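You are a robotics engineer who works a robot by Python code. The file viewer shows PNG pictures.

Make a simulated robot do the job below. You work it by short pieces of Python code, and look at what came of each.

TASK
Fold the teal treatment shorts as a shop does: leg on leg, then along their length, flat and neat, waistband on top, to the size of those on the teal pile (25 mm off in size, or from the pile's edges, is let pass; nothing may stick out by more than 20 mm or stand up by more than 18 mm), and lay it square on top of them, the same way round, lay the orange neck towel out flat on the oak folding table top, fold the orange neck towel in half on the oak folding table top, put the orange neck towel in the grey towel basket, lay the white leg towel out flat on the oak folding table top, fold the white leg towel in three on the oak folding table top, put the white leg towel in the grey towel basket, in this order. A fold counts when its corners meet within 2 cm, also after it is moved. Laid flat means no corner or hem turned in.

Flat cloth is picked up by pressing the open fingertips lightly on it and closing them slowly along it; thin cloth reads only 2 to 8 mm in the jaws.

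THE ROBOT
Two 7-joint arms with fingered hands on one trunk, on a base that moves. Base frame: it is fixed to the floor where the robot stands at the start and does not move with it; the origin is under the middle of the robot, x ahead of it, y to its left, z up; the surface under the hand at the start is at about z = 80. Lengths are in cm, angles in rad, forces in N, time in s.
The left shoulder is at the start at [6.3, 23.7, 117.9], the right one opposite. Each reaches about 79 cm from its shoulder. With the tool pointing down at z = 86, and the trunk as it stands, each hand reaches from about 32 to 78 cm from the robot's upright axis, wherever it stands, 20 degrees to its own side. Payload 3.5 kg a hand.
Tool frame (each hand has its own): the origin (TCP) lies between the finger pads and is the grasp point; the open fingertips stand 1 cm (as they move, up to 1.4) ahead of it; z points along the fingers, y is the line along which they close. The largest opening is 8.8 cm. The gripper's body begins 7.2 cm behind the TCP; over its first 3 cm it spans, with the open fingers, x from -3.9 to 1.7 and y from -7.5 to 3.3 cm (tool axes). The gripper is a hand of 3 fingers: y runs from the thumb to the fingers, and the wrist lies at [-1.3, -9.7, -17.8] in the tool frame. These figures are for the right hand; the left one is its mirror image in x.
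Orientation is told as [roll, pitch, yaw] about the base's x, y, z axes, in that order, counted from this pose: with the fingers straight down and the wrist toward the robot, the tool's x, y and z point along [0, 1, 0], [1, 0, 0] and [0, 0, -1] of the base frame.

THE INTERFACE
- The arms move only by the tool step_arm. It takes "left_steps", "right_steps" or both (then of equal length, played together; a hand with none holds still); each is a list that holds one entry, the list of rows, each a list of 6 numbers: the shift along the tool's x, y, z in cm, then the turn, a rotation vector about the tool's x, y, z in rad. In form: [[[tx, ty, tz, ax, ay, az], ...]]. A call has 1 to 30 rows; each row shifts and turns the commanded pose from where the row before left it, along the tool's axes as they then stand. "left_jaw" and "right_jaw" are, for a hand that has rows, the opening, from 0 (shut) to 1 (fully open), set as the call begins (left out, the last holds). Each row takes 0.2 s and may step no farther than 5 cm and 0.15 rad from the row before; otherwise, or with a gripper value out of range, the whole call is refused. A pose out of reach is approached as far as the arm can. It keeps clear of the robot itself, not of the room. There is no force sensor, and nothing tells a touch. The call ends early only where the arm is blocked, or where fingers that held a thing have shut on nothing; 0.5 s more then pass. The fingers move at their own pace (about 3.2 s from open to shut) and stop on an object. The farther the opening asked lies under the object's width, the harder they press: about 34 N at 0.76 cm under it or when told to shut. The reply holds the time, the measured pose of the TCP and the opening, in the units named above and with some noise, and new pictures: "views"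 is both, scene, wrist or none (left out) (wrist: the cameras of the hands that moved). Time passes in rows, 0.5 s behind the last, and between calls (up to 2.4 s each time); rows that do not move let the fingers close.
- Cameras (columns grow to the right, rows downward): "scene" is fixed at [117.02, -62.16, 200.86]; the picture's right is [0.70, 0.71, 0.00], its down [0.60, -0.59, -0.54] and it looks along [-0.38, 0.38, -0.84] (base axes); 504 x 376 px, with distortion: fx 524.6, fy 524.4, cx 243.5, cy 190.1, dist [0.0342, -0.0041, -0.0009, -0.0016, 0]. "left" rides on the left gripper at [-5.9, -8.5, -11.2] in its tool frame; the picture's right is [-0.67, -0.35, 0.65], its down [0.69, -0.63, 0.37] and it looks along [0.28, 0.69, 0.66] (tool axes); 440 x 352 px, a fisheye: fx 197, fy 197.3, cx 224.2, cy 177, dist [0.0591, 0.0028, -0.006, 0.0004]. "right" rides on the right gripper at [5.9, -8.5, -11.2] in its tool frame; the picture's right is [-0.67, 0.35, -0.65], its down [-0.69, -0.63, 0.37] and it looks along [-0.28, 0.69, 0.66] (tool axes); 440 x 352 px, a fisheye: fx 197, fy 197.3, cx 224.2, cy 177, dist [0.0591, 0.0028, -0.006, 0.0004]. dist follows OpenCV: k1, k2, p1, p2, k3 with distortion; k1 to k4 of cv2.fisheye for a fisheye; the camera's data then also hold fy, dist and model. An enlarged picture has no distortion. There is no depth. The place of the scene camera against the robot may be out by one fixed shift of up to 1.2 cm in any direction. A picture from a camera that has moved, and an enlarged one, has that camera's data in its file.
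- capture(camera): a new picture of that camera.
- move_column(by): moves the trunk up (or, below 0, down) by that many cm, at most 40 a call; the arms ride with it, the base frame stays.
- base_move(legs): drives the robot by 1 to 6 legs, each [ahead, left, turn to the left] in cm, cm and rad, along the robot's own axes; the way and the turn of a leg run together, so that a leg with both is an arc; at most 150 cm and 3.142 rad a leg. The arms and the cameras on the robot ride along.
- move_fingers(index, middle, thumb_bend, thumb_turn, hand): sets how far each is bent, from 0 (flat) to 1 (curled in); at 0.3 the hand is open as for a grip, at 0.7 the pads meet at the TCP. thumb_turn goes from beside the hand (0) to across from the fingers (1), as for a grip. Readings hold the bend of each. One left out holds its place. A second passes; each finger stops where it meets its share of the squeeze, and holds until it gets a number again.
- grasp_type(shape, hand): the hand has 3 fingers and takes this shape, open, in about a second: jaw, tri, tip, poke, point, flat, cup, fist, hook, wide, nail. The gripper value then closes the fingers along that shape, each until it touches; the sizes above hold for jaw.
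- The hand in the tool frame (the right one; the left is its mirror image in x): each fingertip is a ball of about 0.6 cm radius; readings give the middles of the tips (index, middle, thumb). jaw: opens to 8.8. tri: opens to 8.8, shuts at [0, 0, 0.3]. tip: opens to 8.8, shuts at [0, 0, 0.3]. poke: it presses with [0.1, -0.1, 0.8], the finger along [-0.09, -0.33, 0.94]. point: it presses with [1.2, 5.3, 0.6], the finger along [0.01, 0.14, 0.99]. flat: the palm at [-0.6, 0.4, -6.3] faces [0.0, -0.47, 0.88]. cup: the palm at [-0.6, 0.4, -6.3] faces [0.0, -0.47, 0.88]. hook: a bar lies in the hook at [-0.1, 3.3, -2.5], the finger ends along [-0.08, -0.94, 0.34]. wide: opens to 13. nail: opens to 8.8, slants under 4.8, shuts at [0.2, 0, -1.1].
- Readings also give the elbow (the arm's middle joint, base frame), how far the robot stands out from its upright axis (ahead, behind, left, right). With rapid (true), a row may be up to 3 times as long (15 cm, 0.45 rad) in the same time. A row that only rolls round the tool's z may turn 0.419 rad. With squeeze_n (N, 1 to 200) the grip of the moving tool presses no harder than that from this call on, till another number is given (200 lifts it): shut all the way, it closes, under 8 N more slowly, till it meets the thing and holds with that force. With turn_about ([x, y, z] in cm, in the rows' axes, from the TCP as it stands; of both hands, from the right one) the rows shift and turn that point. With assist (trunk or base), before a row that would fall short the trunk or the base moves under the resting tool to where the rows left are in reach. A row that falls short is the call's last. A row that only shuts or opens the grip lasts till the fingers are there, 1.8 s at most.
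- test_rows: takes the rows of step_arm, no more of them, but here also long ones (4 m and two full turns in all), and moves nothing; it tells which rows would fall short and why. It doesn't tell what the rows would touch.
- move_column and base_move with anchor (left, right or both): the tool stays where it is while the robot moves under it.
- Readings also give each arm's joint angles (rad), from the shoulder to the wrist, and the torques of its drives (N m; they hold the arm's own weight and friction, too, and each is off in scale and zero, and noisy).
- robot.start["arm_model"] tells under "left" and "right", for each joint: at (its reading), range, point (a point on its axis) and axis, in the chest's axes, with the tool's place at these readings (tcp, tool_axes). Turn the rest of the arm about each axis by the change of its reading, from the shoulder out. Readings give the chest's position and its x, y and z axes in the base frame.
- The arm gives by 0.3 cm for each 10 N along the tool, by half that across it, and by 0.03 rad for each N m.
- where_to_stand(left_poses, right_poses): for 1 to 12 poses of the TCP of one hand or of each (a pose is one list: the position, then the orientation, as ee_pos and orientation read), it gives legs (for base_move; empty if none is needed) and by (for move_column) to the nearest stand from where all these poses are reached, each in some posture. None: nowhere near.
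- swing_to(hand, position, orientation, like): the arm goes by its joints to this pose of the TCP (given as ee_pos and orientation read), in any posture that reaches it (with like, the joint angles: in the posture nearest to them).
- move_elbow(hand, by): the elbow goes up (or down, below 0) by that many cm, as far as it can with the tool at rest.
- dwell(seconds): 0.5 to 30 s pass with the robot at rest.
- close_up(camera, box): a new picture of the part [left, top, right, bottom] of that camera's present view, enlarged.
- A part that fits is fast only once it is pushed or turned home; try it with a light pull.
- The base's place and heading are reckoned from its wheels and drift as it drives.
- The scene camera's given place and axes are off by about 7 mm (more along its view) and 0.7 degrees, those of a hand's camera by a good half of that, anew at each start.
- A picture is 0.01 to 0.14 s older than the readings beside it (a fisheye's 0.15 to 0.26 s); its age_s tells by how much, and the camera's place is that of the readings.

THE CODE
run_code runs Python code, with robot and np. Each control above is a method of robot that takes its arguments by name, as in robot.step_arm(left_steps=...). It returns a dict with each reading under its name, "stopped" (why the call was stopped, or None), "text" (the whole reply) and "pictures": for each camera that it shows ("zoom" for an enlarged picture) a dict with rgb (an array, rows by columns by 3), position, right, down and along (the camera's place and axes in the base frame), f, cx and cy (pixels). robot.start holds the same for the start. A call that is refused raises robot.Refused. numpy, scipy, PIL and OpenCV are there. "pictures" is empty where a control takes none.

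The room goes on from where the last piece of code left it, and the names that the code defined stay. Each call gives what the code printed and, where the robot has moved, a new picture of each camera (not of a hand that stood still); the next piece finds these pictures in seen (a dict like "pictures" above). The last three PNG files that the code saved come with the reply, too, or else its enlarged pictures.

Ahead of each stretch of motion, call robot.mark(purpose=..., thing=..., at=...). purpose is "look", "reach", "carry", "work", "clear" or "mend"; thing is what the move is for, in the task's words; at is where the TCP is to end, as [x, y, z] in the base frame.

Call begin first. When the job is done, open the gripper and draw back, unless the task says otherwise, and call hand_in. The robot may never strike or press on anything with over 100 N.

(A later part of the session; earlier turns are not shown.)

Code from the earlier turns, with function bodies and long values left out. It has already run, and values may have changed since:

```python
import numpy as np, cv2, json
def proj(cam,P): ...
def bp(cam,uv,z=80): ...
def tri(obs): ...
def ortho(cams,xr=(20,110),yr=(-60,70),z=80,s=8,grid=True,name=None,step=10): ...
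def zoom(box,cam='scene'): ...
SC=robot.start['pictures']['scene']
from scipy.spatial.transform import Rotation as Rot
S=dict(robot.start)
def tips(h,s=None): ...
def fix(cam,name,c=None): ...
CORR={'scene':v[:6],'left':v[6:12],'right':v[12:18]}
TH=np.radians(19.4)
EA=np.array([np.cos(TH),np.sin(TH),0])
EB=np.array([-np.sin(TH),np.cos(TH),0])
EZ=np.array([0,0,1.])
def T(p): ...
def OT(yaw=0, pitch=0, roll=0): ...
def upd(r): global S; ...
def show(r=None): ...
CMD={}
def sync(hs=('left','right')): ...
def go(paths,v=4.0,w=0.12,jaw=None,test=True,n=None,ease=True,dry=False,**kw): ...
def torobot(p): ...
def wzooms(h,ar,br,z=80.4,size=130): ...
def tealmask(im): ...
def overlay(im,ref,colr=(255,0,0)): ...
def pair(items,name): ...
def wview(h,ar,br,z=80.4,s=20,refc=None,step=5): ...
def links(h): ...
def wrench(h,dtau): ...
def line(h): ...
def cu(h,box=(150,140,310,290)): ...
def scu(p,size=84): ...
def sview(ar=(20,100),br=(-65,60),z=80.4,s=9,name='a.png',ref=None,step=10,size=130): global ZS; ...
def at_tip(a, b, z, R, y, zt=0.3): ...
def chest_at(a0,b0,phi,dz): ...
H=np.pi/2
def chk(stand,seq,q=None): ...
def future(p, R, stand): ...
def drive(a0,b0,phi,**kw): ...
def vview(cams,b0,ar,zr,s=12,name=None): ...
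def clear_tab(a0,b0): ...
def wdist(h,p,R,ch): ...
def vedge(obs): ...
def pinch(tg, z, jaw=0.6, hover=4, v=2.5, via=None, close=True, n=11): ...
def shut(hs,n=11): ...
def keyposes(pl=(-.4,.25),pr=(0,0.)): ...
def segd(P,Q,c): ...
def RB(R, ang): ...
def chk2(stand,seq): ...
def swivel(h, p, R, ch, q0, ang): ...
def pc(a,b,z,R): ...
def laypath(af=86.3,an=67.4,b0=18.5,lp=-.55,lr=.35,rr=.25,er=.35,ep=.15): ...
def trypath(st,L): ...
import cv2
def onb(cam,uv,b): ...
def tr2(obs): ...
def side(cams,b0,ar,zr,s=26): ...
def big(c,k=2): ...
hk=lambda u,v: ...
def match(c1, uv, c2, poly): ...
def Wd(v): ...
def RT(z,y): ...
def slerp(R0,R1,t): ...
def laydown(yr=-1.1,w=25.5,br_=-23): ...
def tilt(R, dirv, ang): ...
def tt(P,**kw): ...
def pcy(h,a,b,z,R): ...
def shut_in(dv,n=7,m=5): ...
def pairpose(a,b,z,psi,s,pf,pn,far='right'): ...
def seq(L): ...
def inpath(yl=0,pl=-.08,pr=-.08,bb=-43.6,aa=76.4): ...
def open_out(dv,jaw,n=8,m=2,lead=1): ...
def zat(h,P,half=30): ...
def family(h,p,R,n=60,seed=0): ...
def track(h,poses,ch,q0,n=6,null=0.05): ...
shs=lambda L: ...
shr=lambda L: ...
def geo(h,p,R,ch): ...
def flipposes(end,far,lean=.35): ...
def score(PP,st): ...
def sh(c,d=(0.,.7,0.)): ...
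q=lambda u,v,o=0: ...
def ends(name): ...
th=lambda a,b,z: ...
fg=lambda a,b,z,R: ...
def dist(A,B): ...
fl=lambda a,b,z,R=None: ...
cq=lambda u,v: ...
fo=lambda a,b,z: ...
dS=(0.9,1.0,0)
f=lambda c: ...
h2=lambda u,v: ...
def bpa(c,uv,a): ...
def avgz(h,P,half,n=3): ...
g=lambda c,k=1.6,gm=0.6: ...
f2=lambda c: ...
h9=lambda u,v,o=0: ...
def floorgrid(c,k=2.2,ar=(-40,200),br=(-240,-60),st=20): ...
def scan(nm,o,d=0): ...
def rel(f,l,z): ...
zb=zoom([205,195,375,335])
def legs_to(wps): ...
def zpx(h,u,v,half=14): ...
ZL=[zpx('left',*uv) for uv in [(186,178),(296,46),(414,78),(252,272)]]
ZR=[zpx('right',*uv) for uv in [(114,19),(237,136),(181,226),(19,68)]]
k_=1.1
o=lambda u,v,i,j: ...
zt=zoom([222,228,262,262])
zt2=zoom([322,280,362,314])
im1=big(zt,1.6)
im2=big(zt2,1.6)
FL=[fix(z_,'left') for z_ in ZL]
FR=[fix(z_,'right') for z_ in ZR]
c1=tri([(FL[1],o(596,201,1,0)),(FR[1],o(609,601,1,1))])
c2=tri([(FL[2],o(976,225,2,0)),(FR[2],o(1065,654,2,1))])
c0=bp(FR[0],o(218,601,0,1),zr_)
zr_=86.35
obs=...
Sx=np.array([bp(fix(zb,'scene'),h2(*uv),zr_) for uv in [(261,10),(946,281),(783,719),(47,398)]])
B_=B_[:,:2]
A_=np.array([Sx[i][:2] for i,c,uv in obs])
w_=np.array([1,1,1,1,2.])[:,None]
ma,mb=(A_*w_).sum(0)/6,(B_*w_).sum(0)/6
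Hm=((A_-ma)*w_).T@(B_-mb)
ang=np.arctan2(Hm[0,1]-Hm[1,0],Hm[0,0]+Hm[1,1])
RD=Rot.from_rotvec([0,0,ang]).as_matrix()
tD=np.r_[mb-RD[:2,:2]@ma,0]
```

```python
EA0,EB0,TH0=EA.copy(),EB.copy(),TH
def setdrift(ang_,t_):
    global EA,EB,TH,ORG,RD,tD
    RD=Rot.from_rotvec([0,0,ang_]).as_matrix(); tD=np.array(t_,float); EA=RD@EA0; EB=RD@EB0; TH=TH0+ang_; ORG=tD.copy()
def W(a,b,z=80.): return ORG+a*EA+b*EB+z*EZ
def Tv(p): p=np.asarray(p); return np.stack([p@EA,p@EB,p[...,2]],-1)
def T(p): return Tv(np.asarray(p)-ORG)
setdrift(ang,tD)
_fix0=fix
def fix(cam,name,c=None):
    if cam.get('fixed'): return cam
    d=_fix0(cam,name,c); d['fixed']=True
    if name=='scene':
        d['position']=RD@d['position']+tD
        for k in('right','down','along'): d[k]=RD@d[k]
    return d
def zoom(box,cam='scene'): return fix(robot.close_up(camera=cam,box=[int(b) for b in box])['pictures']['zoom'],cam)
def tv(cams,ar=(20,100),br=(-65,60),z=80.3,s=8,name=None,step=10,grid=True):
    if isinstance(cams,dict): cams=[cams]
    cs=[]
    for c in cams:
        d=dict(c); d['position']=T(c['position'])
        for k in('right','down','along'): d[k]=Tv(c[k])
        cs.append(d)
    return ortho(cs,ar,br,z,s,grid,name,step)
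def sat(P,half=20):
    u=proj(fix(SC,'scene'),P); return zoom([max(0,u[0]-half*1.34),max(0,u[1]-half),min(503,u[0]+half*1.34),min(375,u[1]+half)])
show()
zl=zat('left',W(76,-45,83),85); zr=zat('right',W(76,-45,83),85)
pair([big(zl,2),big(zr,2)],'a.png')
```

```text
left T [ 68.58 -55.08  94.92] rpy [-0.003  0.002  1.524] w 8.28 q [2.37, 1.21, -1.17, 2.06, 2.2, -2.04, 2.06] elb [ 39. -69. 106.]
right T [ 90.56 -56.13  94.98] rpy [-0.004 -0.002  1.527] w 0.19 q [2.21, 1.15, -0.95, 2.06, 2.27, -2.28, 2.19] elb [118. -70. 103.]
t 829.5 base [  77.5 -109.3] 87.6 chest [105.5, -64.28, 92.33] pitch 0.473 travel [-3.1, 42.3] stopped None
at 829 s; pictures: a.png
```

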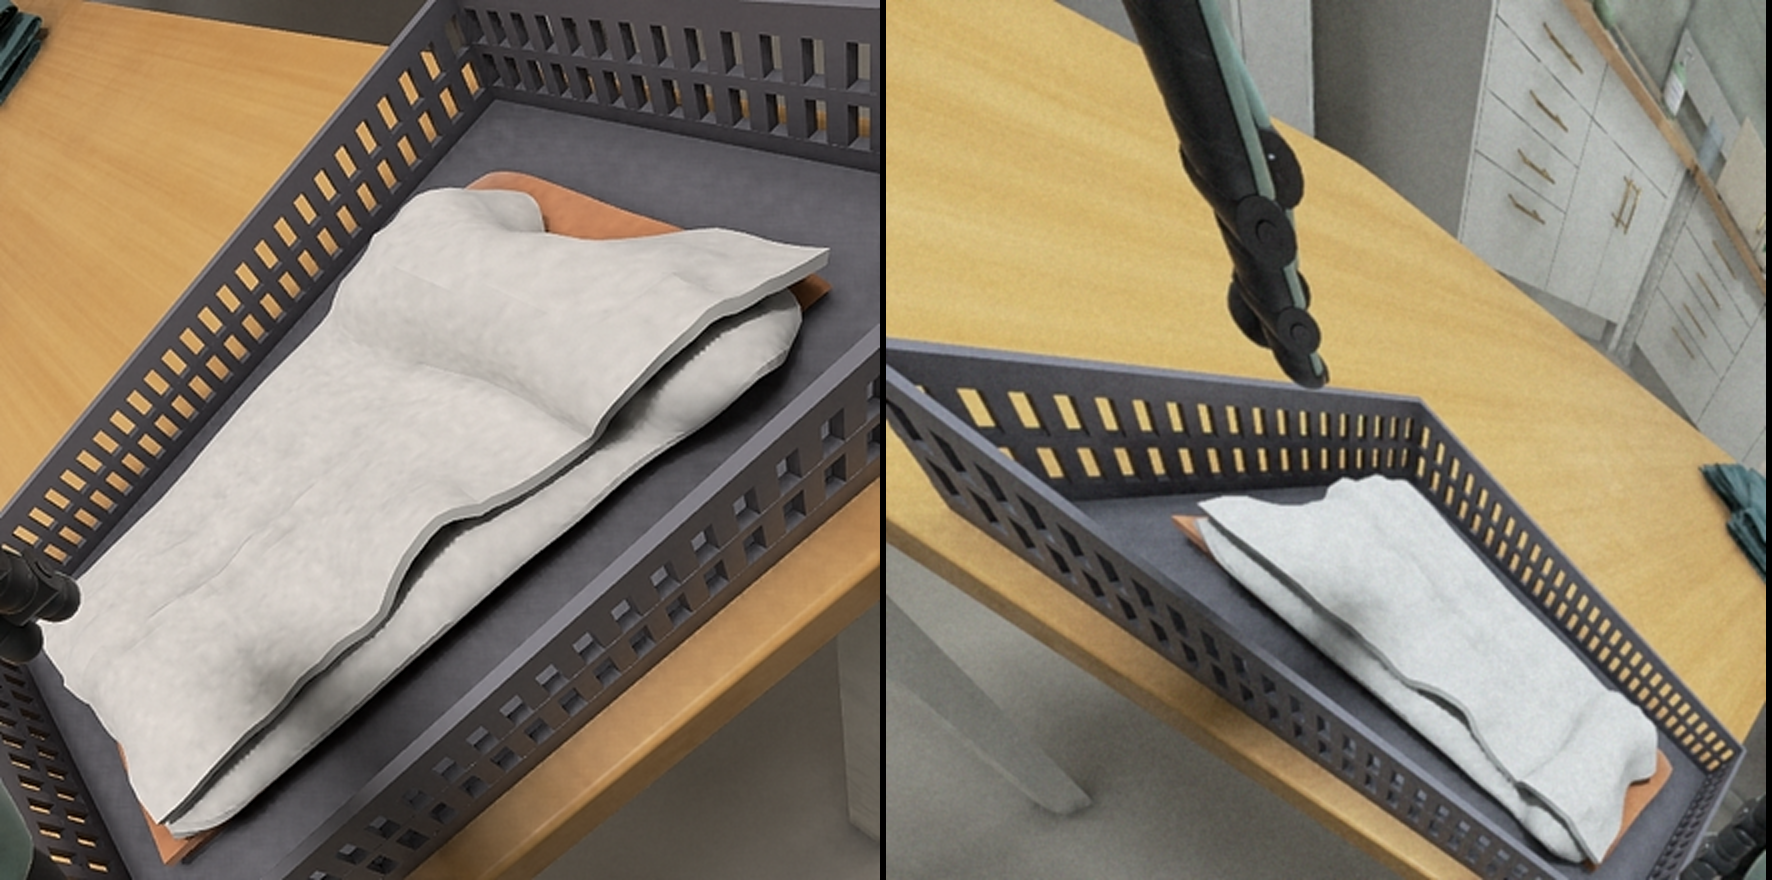

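```python
la=zat('left',W(66.5,-49,83.5),40); ra=zat('right',W(66.5,-49,83.5),25); lb=zat('left',W(85,-49.5,83.5),32); rb=zat('right',W(85,-49.5,83.5),32)
pair([g(la,1.9,.8),g(ra,1.9,.8)],'a.png'); pair([g(lb,1.9,.8),g(rb,1.9,.8)],'b.png')
```

```text
at 829 s; pictures: a.png, b.png
```

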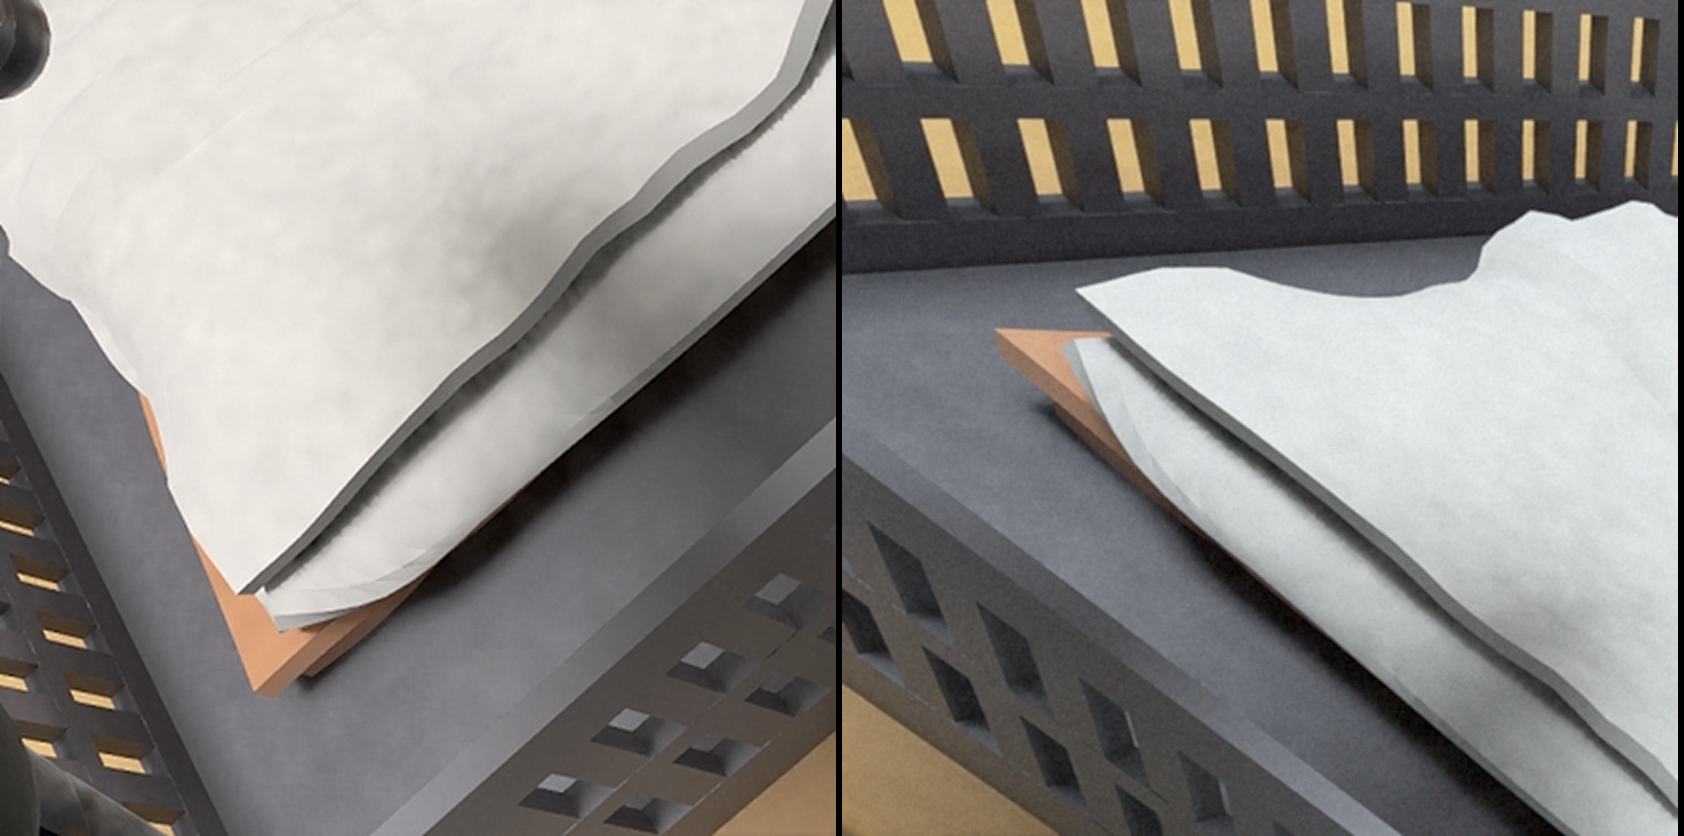

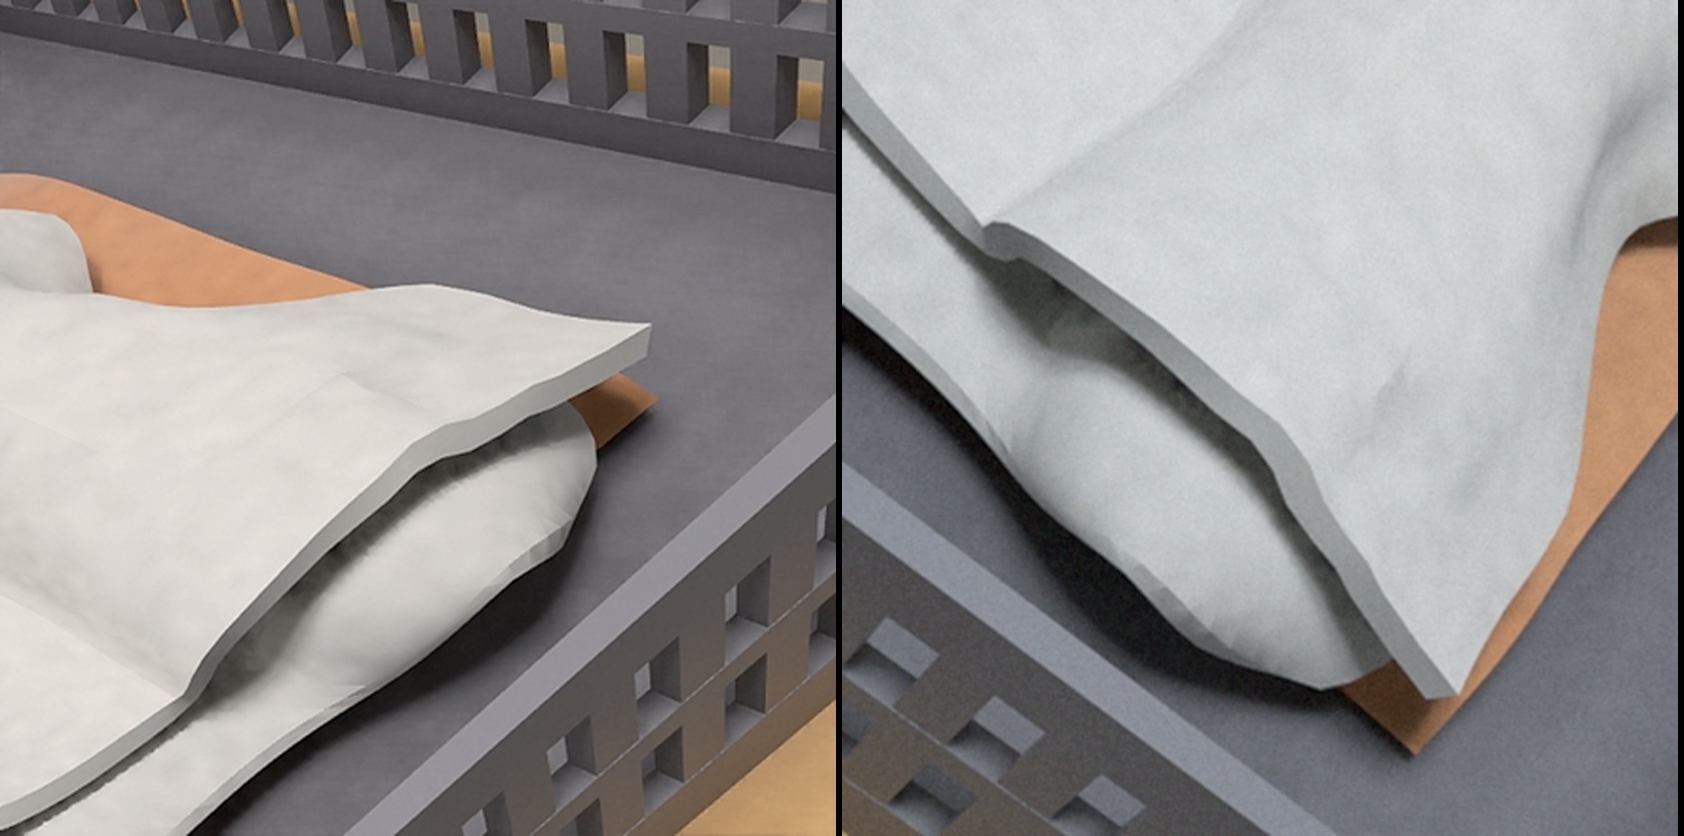

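```python
zbf=fix(zb,'scene')
print('Bn',tr2([(la,h9(239,593)),(ra,h9(1077,290,842)),(zbf,h2(186,355))]))
print('v6n',tr2([(la,h9(280,631)),(ra,h9(1066,345,842))]))
print('Bf',tr2([(lb,h9(651,323)),(rb,h9(1457,695,842)),(zbf,h2(705,607))]))
print('kinkf',tr2([(lb,h9(415,443)),(rb,h9(1272,412,842))]))
print('valley',tr2([(lb,h9(185,693)),(rb,h9(985,226,842)),(zbf,h2(558,526))]))
def mt(c1,uv,c2,poly):
    P=np.array(poly,float); best=None
    for i in range(len(P)-1):
        for t in np.linspace(0,1,25):
            p=P[i]*(1-t)+P[i+1]*t; X,res=tri([(c1,uv),(c2,p)])
            if best is None or res[0]<best[0]: best=(res[0],T(X).round(1))
    return best
# hem (upper edge) against the scene's hem line
hs=[h2(*p) for p in [(186,355),(230,370),(290,394),(340,416),(395,443),(440,450),(475,466),(500,494),(558,526),(600,542),(640,562),(660,577),(705,607)]]
for uv in [(350,475),(440,383),(505,325),(585,235)]: print('near hem',mt(la,h9(*uv),zbf,hs),[T(bp(la,h9(*uv),z)).round(1) for z in (83,83.5,84)])
for uv in [(1080,265),(1170,325)]: print('far hem',mt(rb,h9(*uv,842),lb,[h9(*p) for p in [(185,693),(215,640),(300,555),(415,443)]]))
for uv in [(440,545),(530,470),(640,385)]: print('near fold',[T(bp(la,h9(*uv),z)).round(1) for z in (81.5,82,82.5)])
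for uv in [(1030,495),(1110,565),(1230,660)]: print('far fold',[T(bp(rb,h9(*uv,842),z)).round(1) for z in (81.5,82,82.5)])
```

```text
Bn (array([ 63.6, -49.8,  84.2]), (array([0.15, 0.08, 0.18]),))
v6n (array([ 63.6, -50.1,  83.4]), (array([0.05, 0.05]),))
Bf (array([ 88.7, -50.7,  83.7]), (array([0.09, 0.15, 0.11]),))
kinkf (array([ 84.9, -51.3,  86.4]), (array([0.05, 0.05]),))
valley (array([ 81.7, -50.3,  84.2]), (array([0.07, 0.07, 0.08]),))
near hem (np.float64(0.01), array([ 66.3, -49.9,  84.6])) [array([ 65.7, -48.9,  83. ]), array([ 65.9, -49.2,  83.5]), array([ 66.1, -49.5,  84. ])]
near hem (np.float64(0.0), array([ 68.1, -49.8,  84.7])) [array([ 67.6, -48.8,  83. ]), array([ 67.8, -49.1,  83.5]), array([ 67.9, -49.4,  84. ])]
near hem (np.float64(0.02), array([ 69.3, -49.7,  84.4])) [array([ 68.9, -48.8,  83. ]), array([ 69. , -49.1,  83.5]), array([ 69.2, -49.5,  84. ])]
near hem (np.float64(0.02), array([ 71., -50.,  85.])) [array([ 70.6, -48.7,  83. ]), array([ 70.7, -49. ,  83.5]), array([ 70.8, -49.3,  84. ])]
far hem (np.float64(0.0), array([ 82.7, -51.8,  87.1]))
far hem (np.float64(0.01), array([ 83.7, -52.7,  88.7]))
near fold [array([ 65.7, -49.8,  81.5]), array([ 65.9, -50.1,  82. ]), array([ 66.1, -50.4,  82.5])]
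near fold [array([ 67.5, -49.9,  81.5]), array([ 67.7, -50.2,  82. ]), array([ 67.8, -50.5,  82.5])]
near fold [array([ 69.6, -50.1,  81.5]), array([ 69.7, -50.4,  82. ]), array([ 69.8, -50.6,  82.5])]
far fold [array([ 83.7, -50.9,  81.5]), array([ 83.7, -51.2,  82. ]), array([ 83.7, -51.4,  82.5])]
far fold [array([ 84.8, -51. ,  81.5]), array([ 84.8, -51.2,  82. ]), array([ 84.8, -51.5,  82.5])]
far fold [array([ 86.5, -51. ,  81.5]), array([ 86.5, -51.2,  82. ]), array([ 86.5, -51.5,  82.5])]
at 829 s; pictures: none, as the robot has not moved
```

```python
sync()
RL=OT(H-0.15,-0.15); RR=OT(H+0.15,-0.25)
thL=lambda a,b,z: at_tip(a,b,z,RL,-3.07,.25); thR=lambda a,b,z: at_tip(a,b,z,RR,-3.07,.25)
robot.mark(purpose='mend',thing='white leg towel',at=thR(83.3,-51.6,84.2)[0].round(1).tolist())
P={'left':[thL(66.2,-51.8,90),thL(65.8,-50.8,86.0)],'right':[thR(84.5,-52.6,91),thR(83.3,-51.6,86.8)]}
go(P,v=1.2,jaw={'left':.55,'right':.55},n=12); show()
for h in ('left','right'): print([T(p).round(1) for p in tips(h)])
la=zat('left',W(66,-49,84.5),60); rb=zat('right',W(84,-49.5,85),60)
pair([g(la,1.9,.8),g(rb,1.9,.8)],'a.png')
```

```text
left T [ 66.42 -47.79  86.66] rpy [-0.003 -0.15   1.423] w 4.75 q [1.98, 1.26, -1.07, 2.11, 1.64, -1.73, 1.76] elb [ 36. -68.  98.]
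right T [ 83.   -48.57  87.73] rpy [ 0.003 -0.251  1.719] w 4.94 q [1.85, 0.85, -0.84, 2.03, 1.54, -2.08, 1.9] elb [113. -65.  92.]
t 832.9 base [  77.5 -109.3] 87.6 chest [105.49, -64.19, 92.28] pitch 0.474 travel [-3.1, 42.3] stopped None
[array([ 67.3, -44.9,  86.6]), array([ 65.9, -44.7,  86.8]), array([ 66. , -50.8,  85.9])]
[array([ 82.1, -45.7,  88.1]), array([ 83.6, -45.4,  88.1]), array([ 83.4, -51.4,  86.7])]
at 833 s; pictures: scene, right, left, a.png
```

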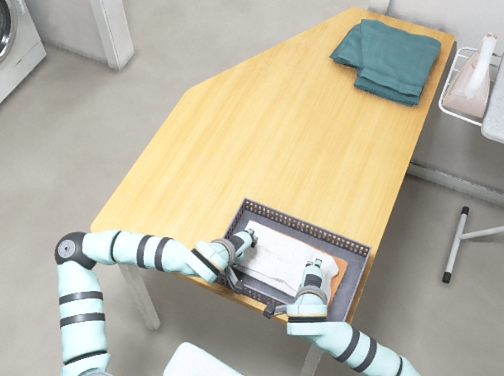

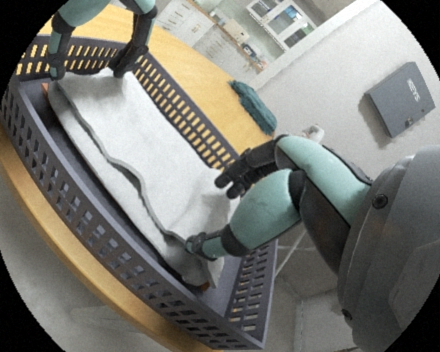

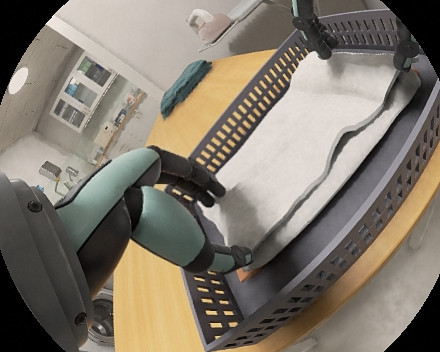

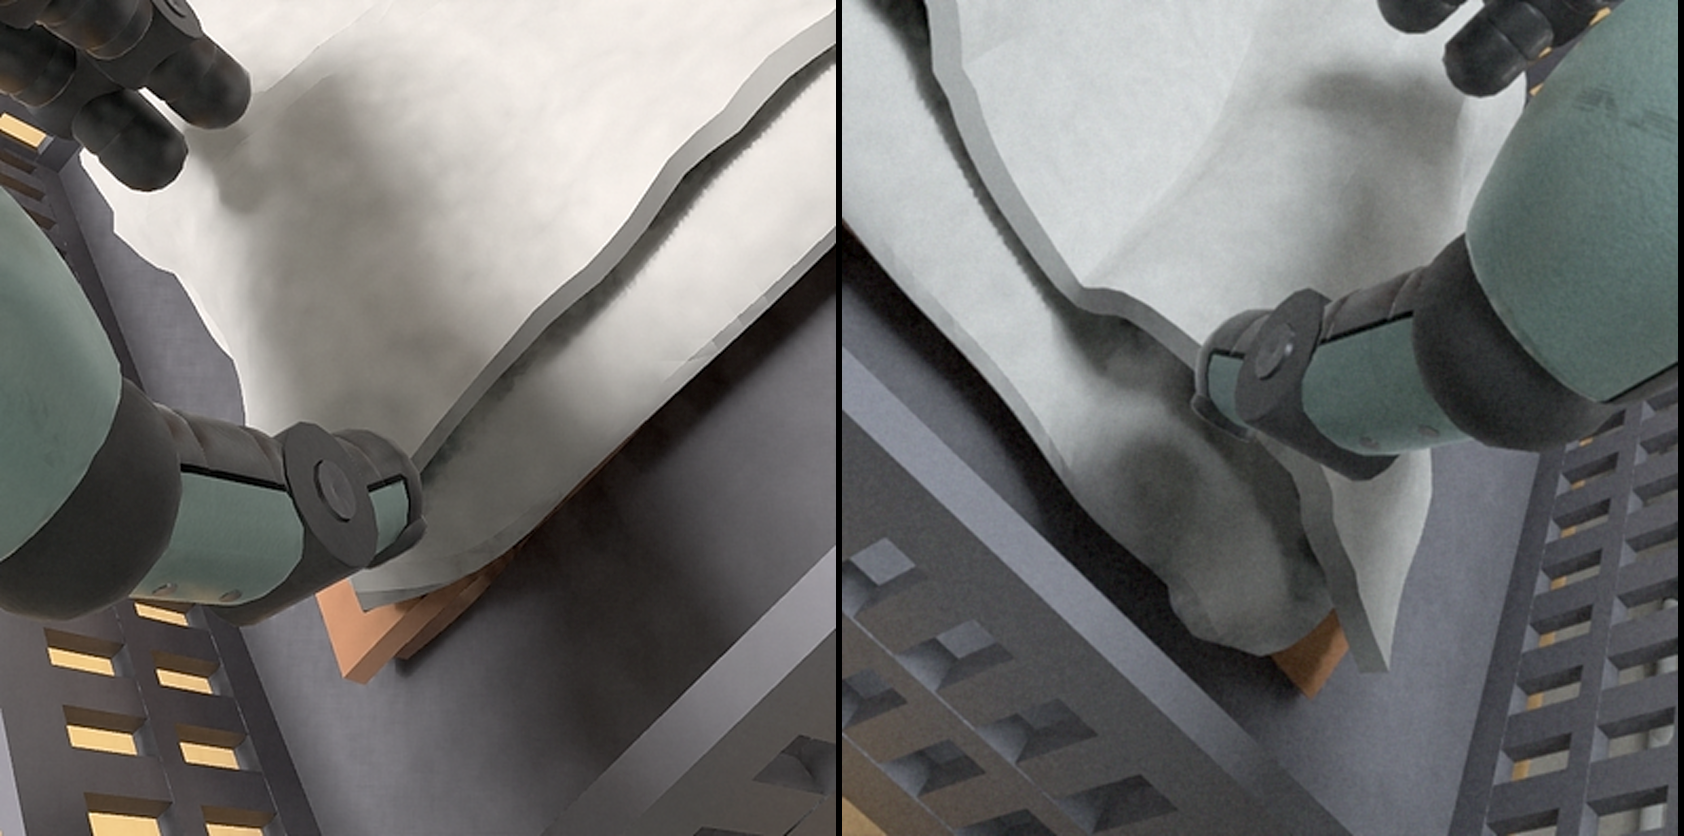

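```python
ra=zat('right',W(66,-49.5,85),24); lb=zat('left',W(84,-50,85.5),26)
i1=g(ra,1.9,.8); i2=g(lb,1.9,.8)
for im_,c,h in ((i1,ra,'left'),(i2,lb,'right')):
    for dz in (0,1,2,3):
        u=proj(c,tips(h)[2]-[0,0,dz])*1.9; cv2.circle(im_,(int(u[0]),int(u[1])),4,(255,0,0),-1)
pair([i1,i2],'a.png')
print('own',(proj(la,tips('left')[2])*1.9).round(),(proj(rb,tips('right')[2])*1.9+[842,0]).round())
for c,h,o_ in ((la,'left',0),(rb,'right',842)): print([(proj(c,tips(h)[2]-[0,0,dz])*1.9+[o_,0]).round() for dz in (1,2,3)])
```

```text
own [361. 506.] [1260.  385.]
[array([415., 525.]), array([465., 543.]), array([512., 559.])]
[array([1206.,  414.]), array([1156.,  440.]), array([1108.,  465.])]
at 833 s; pictures: a.png
```

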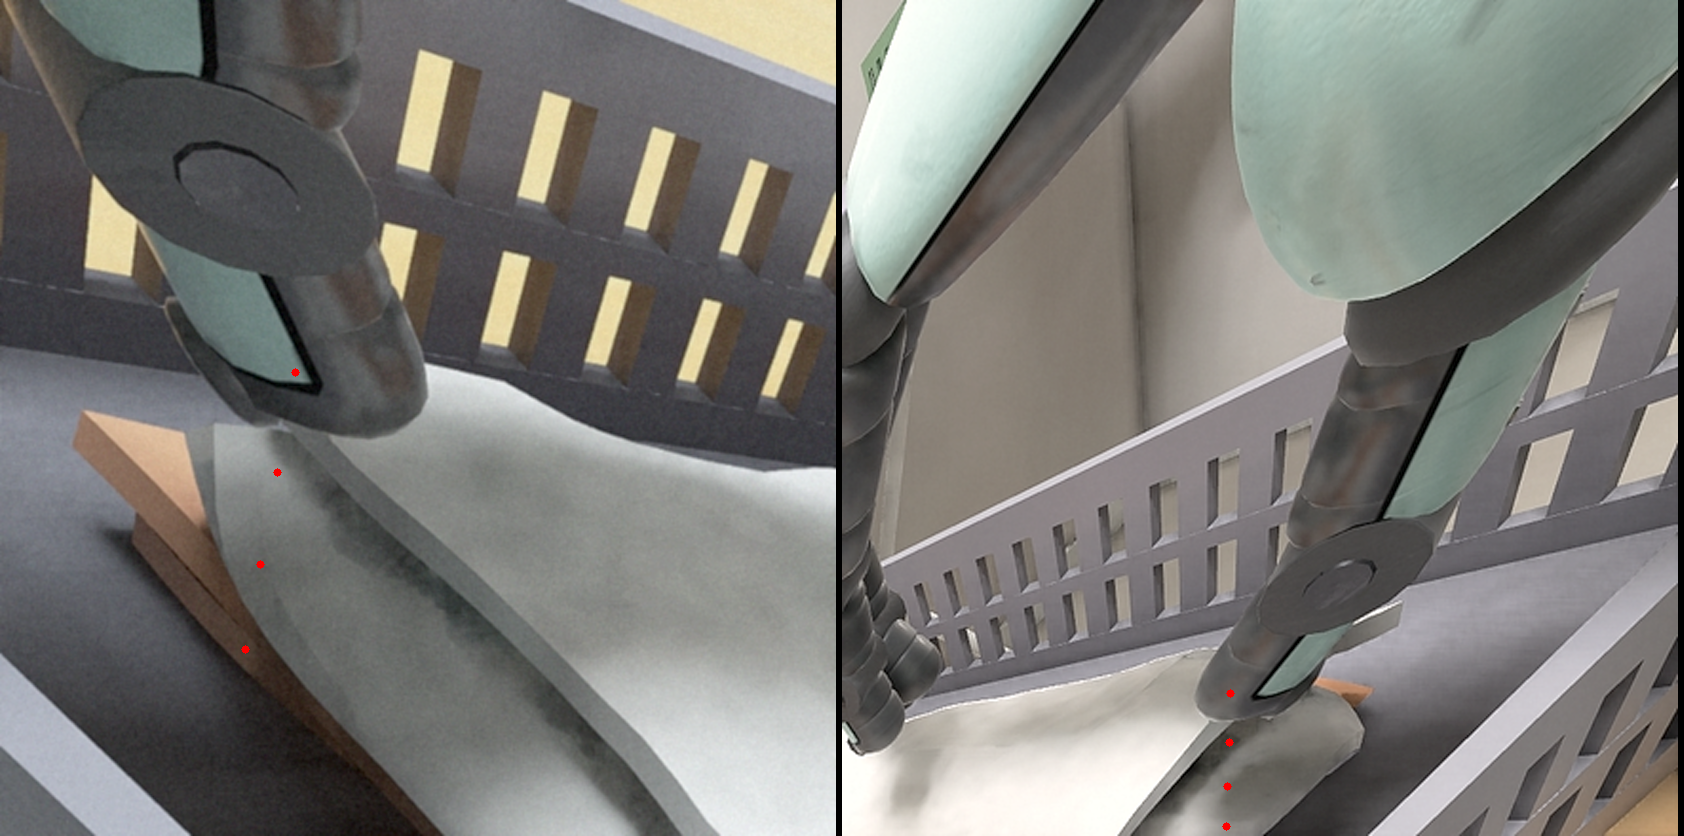

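```python
print('Bf',tr2([(rb,h9(1391,670,842)),(lb,h9(1401,601,842))]),tr2([(rb,h9(1391,670,842)),(zbf,h2(705,607))]))
print('kink',tr2([(rb,h9(1322,475,842)),(lb,h9(1203,650,842))]))
print('valley',tr2([(rb,h9(1085,290,842)),(zbf,h2(558,526))]))
print('orange',tr2([(rb,h9(1312,697,842)),(lb,h9(1372,690,842))]),tr2([(la,h9(345,680)),(ra,h9(82,412))]))
print('v6n',tr2([(la,h9(366,607)),(ra,h9(213,425))]))
print('kn',tr2([(la,h9(545,300)),(ra,h9(635,726))]))
for uv in [(1140,305),(1200,345)]: print('far hem',[T(bp(rb,h9(*uv,842),z)).round(1) for z in (84,84.5,85,85.5)])
for uv in [(420,455),(470,385)]: print('near hem',[T(bp(la,h9(*uv),z)).round(1) for z in (83.3,83.8,84.3)])
```

```text
Bf (array([ 88.3, -50.9,  84.1]), (array([0.04, 0.04]),)) (array([ 88.8, -50.5,  83.5]), (array([0.05, 0.05]),))
kink (array([ 85.4, -50.2,  85.7]), (array([0.49, 0.49]),))
valley (array([ 81.7, -50.1,  84. ]), (array([0., 0.]),))
orange (array([ 88.7, -50.6,  81.9]), (array([0.05, 0.05]),)) (array([ 62.7, -49.9,  82.3]), (array([0.06, 0.06]),))
v6n (array([ 64.3, -50.2,  83.8]), (array([0.14, 0.14]),))
kn (array([ 69. , -50.3,  85.3]), (array([0.01, 0.01]),))
far hem [array([ 82.4, -49.6,  84. ]), array([ 82.3, -50.1,  84.5]), array([ 82.1, -50.5,  85. ]), array([ 82. , -50.9,  85.5])]
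far hem [array([ 83.5, -49.4,  84. ]), array([ 83.3, -49.8,  84.5]), array([ 83.1, -50.2,  85. ]), array([ 82.9, -50.7,  85.5])]
near hem [array([ 65.8, -49.1,  83.3]), array([ 66. , -49.4,  83.8]), array([ 66.2, -49.8,  84.3])]
near hem [array([ 67. , -48.9,  83.3]), array([ 67.1, -49.3,  83.8]), array([ 67.3, -49.6,  84.3])]
at 833 s; pictures: none, as the robot has not moved
```

```python
P={'left':[thL(65.8,-50.8,83.6)],'right':[thR(83.1,-51.4,84.25)]}
go(P,v=0.6)
for h in ('left','right'): print(line(h),[T(p).round(1) for p in tips(h)])
la=zat('left',W(66,-48.5,84),60); rb=zat('right',W(83.5,-49,84.7),60); ra=zat('right',W(66,-49,84),26); lb=zat('left',W(84,-49,84.5),26)
pair([g(la,1.6,.8),g(rb,1.6,.8)],'a.png'); pair([g(ra,1.6,.8),g(lb,1.6,.8)],'b.png')
```

```text
l z 84.24 dz -0.07 a 66.41 b -47.73 tq [10.96, 3.3, 5.56, -0.75, -0.43, -0.19, 0.12] tipz [84.16 84.34 83.47] [array([ 67.3, -44.8,  84.2]), array([ 65.9, -44.6,  84.3]), array([ 66. , -50.7,  83.5])]
r z 85.12 dz -0.13 a 82.82 b -48.38 tq [13.1, 4.39, 6.17, -0.2, -0.27, -0.02, -0.01] tipz [85.48 85.54 84.05] [array([ 81.9, -45.5,  85.5]), array([ 83.4, -45.2,  85.5]), array([ 83.2, -51.2,  84.1])]
at 835 s; pictures: scene, right, left, a.png, b.png
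```

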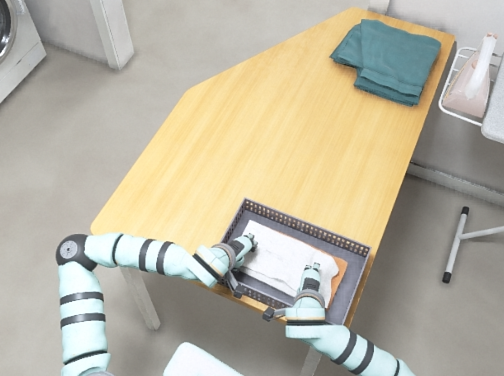

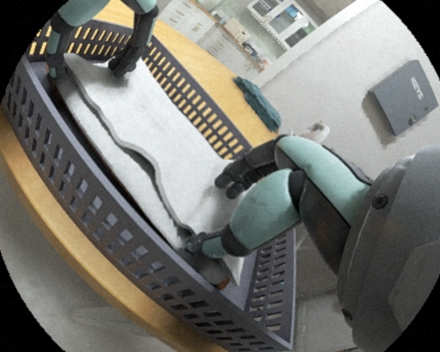

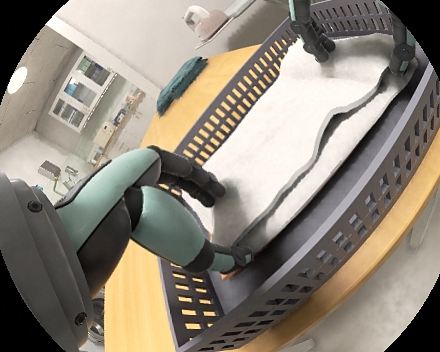

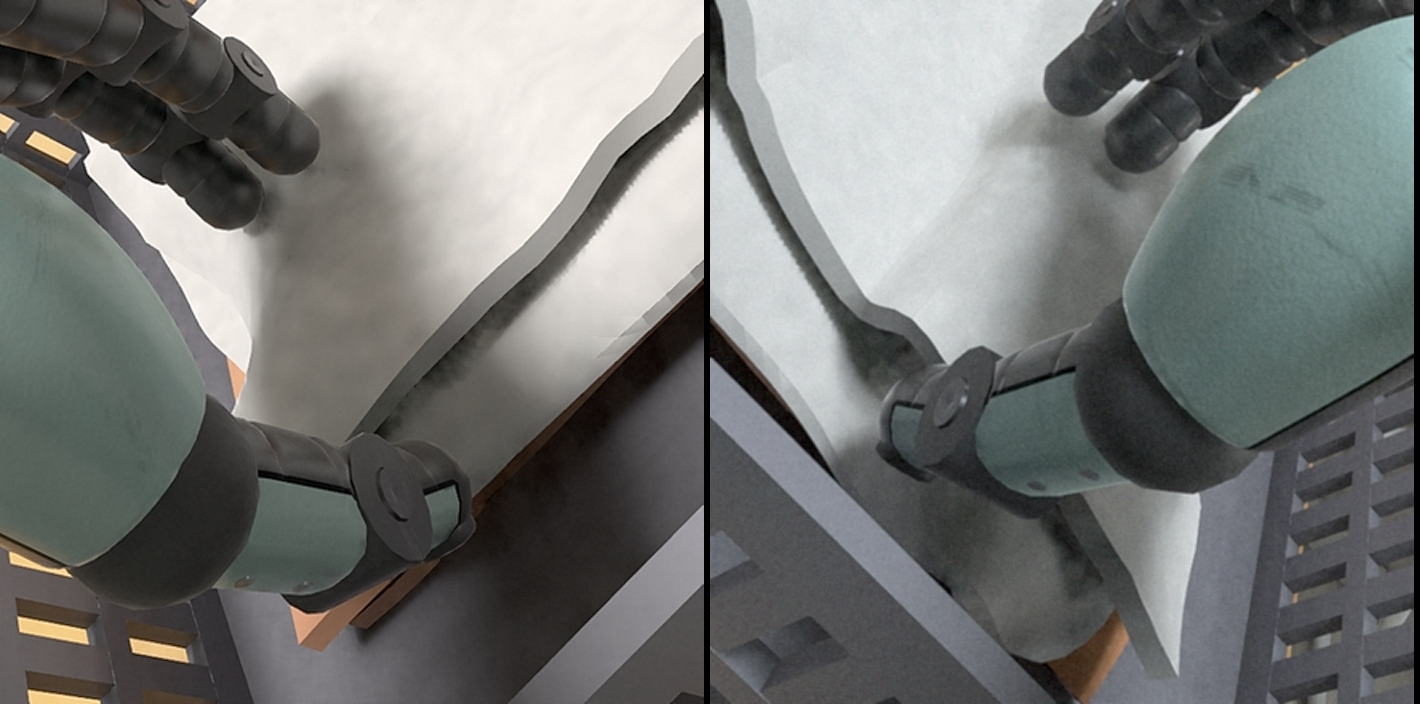

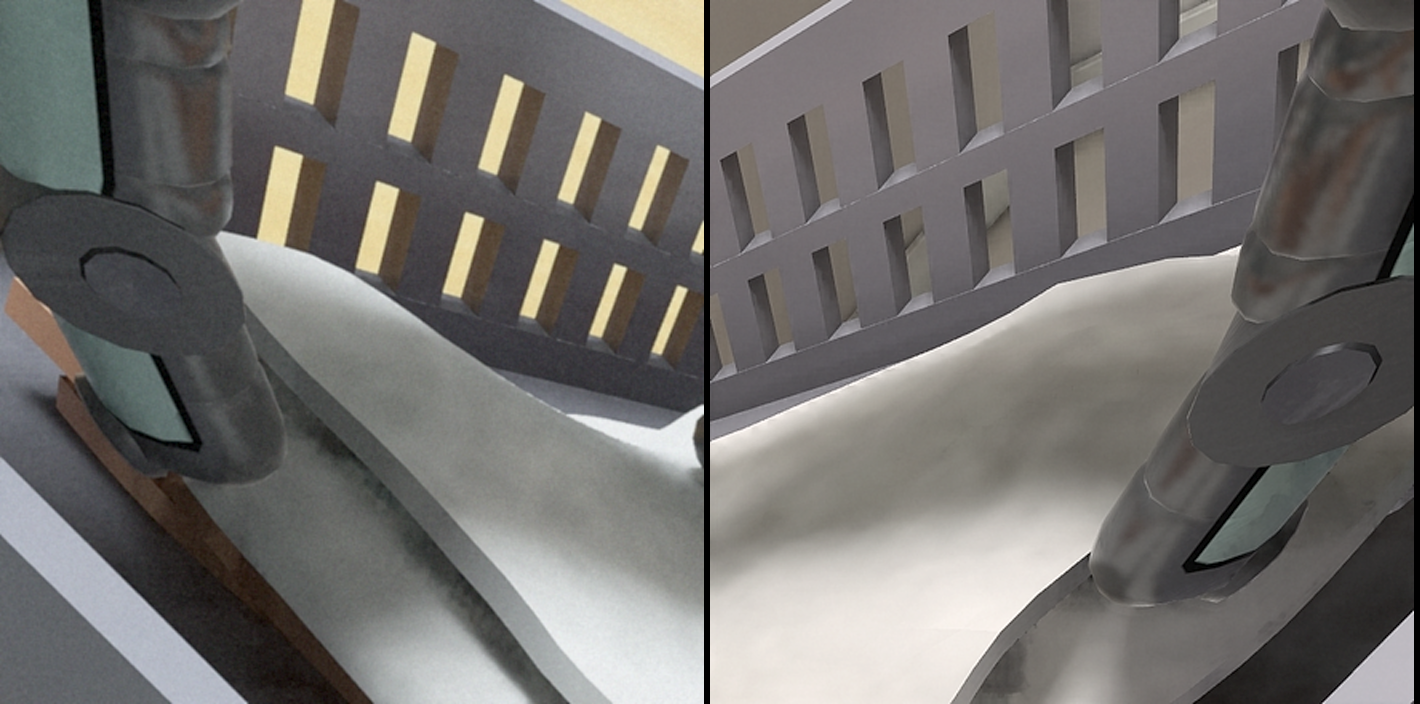

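```python
def rows_for(h,moves):
    p,R=CMD[h]; rows=[]
    for d,n in moves:
        rows+=[(R.T@Wd(d)/n).tolist()+[0,0,0]]*n; p=p+Wd(d)
    CMD[h]=(p,R); return rows
mv=[((0,0.15,0.1),3),((0,0,1.5),5),((0,0,0),4)]
r=upd(robot.step_arm(left_steps=[rows_for('left',mv)],right_steps=[rows_for('right',mv)],left_jaw=0.,right_jaw=0.)); print(r['stopped'])
for h in ('left','right'): print(line(h),S[h+'_grip_width'],S[h+'_fingertips'])
la=zat('left',W(66,-48,85),65); rb=zat('right',W(83.5,-48.5,86),65); ra=zat('right',W(66,-48,85),30); lb=zat('left',W(84,-48.5,85.5),30)
pair([g(la,1.6,.8),g(rb,1.6,.8)],'a.png'); pair([g(ra,1.6,.8),g(lb,1.6,.8)],'b.png')
```

```text
None
l z 85.87 dz -0.04 a 66.37 b -47.63 tq [10.64, 3.14, 5.66, -0.83, -0.47, -0.19, 0.16] tipz [85.55 85.5  85.51] 0.0 [[-0.53, 0.21, 0.36], [1.0, 0.26, 0.41], [0.01, -1.05, 0.21]]
r z 86.75 dz -0.10 a 82.81 b -48.28 tq [13.29, 3.89, 5.97, -0.48, -0.3, -0.06, 0.03] tipz [86.47 86.39 86.45] 0.0 [[0.53, -0.53, 0.15], [-0.98, 0.5, 0.5], [-0.1, -0.36, 0.22]]
at 839 s; pictures: scene, right, left, a.png, b.png
```

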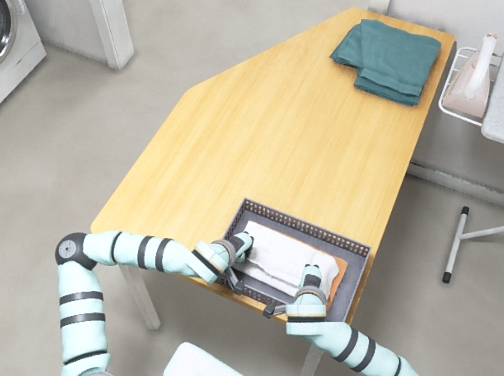

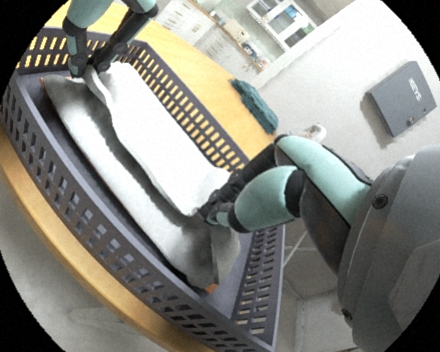

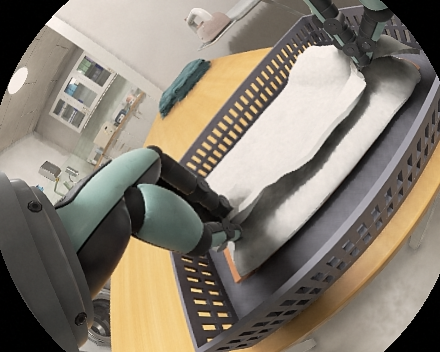

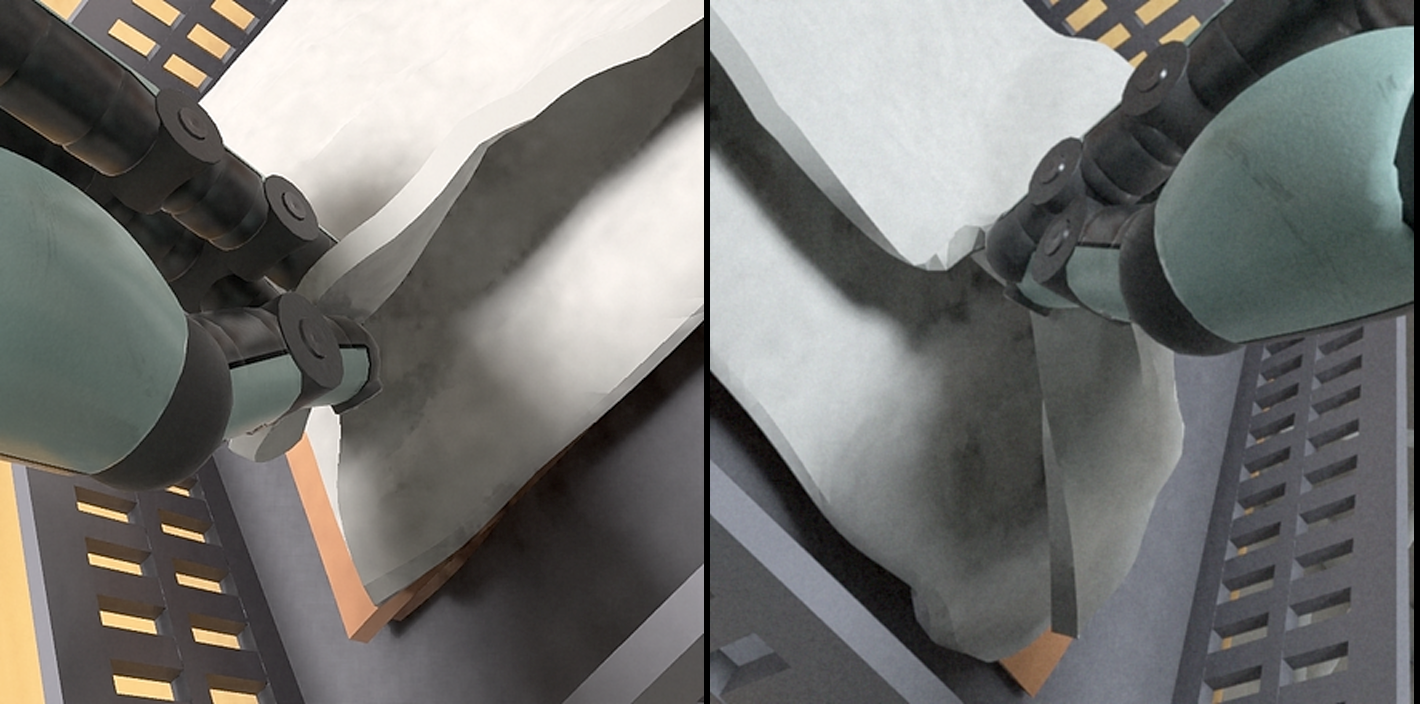

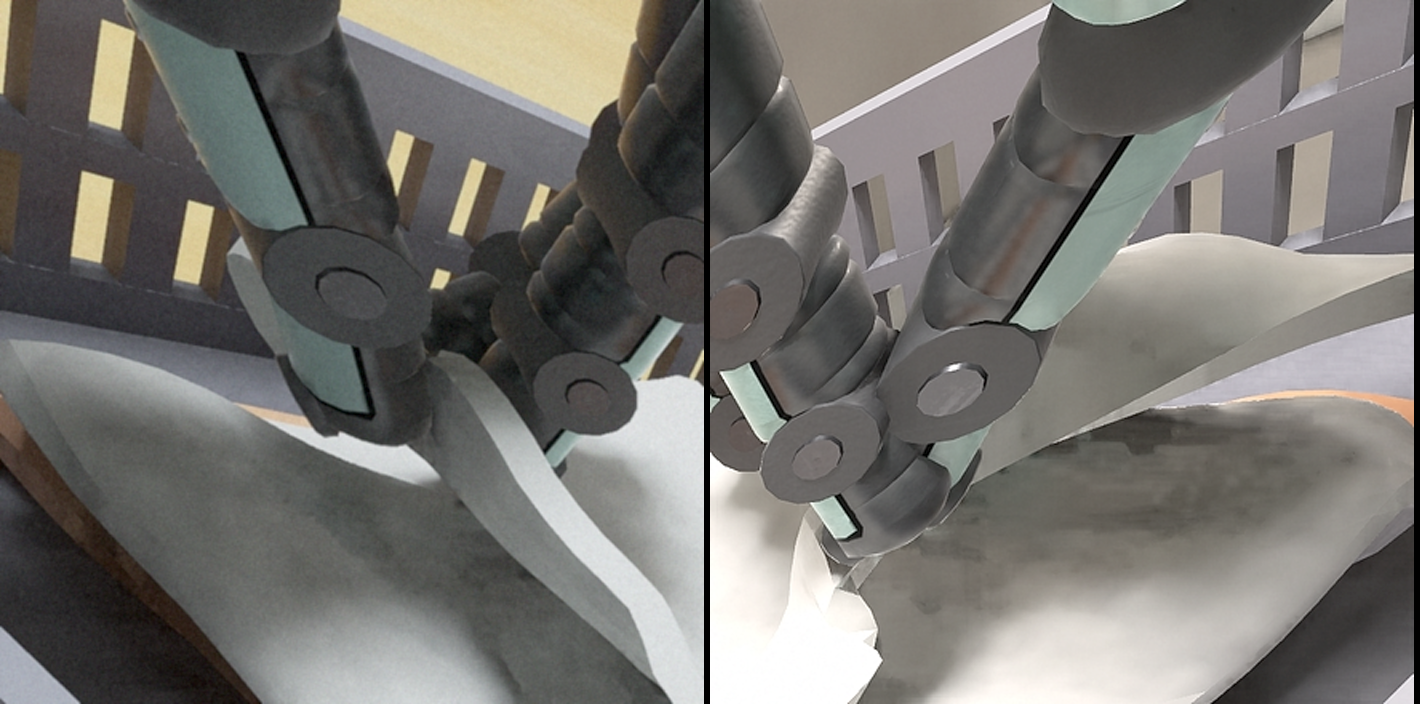

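```python
RL1=OT(H-0.08,-0.15); RR1=OT(H+0.08,-0.2)
robot.mark(purpose='mend',thing='white leg towel',at=W(83.6,-42.5,97).round(1).tolist())
P={'left':[(W(66.4,-46.3,89.5),RL),(W(66.3,-42.5,96),RL1)],'right':[(W(83.1,-46.8,90.2),RR),(W(83.5,-42.5,96),RR1)]}
go(P,v=1.3)
for h in ('left','right'): print(line(h),S[h+'_grip_width'],S[h+'_fingertips'])
la=zat('left',W(70,-42,89),110); rb=zat('right',W(81,-42,89),110)
pair([g(la,1.6,.8),g(rb,1.6,.8)],'a.png')
```

```text
l z 96.00 dz 0.00 a 66.44 b -42.46 tq [11.75, 3.02, 5.7, -0.8, -0.51, -0.08, 0.16] tipz [95.68 95.65 95.63] 0.0 [[-0.53, 0.21, 0.36], [0.88, 0.16, 0.38], [0.01, -1.05, 0.21]]
r z 95.94 dz -0.06 a 83.71 b -42.29 tq [15.31, 3.73, 5.7, -0.71, -0.21, -0.04, -0.01] tipz [95.69 95.55 95.65] 0.0 [[0.53, -0.53, 0.15], [-0.98, 0.5, 0.5], [-0.1, -0.36, 0.22]]
at 842 s; pictures: scene, right, left, a.png
```

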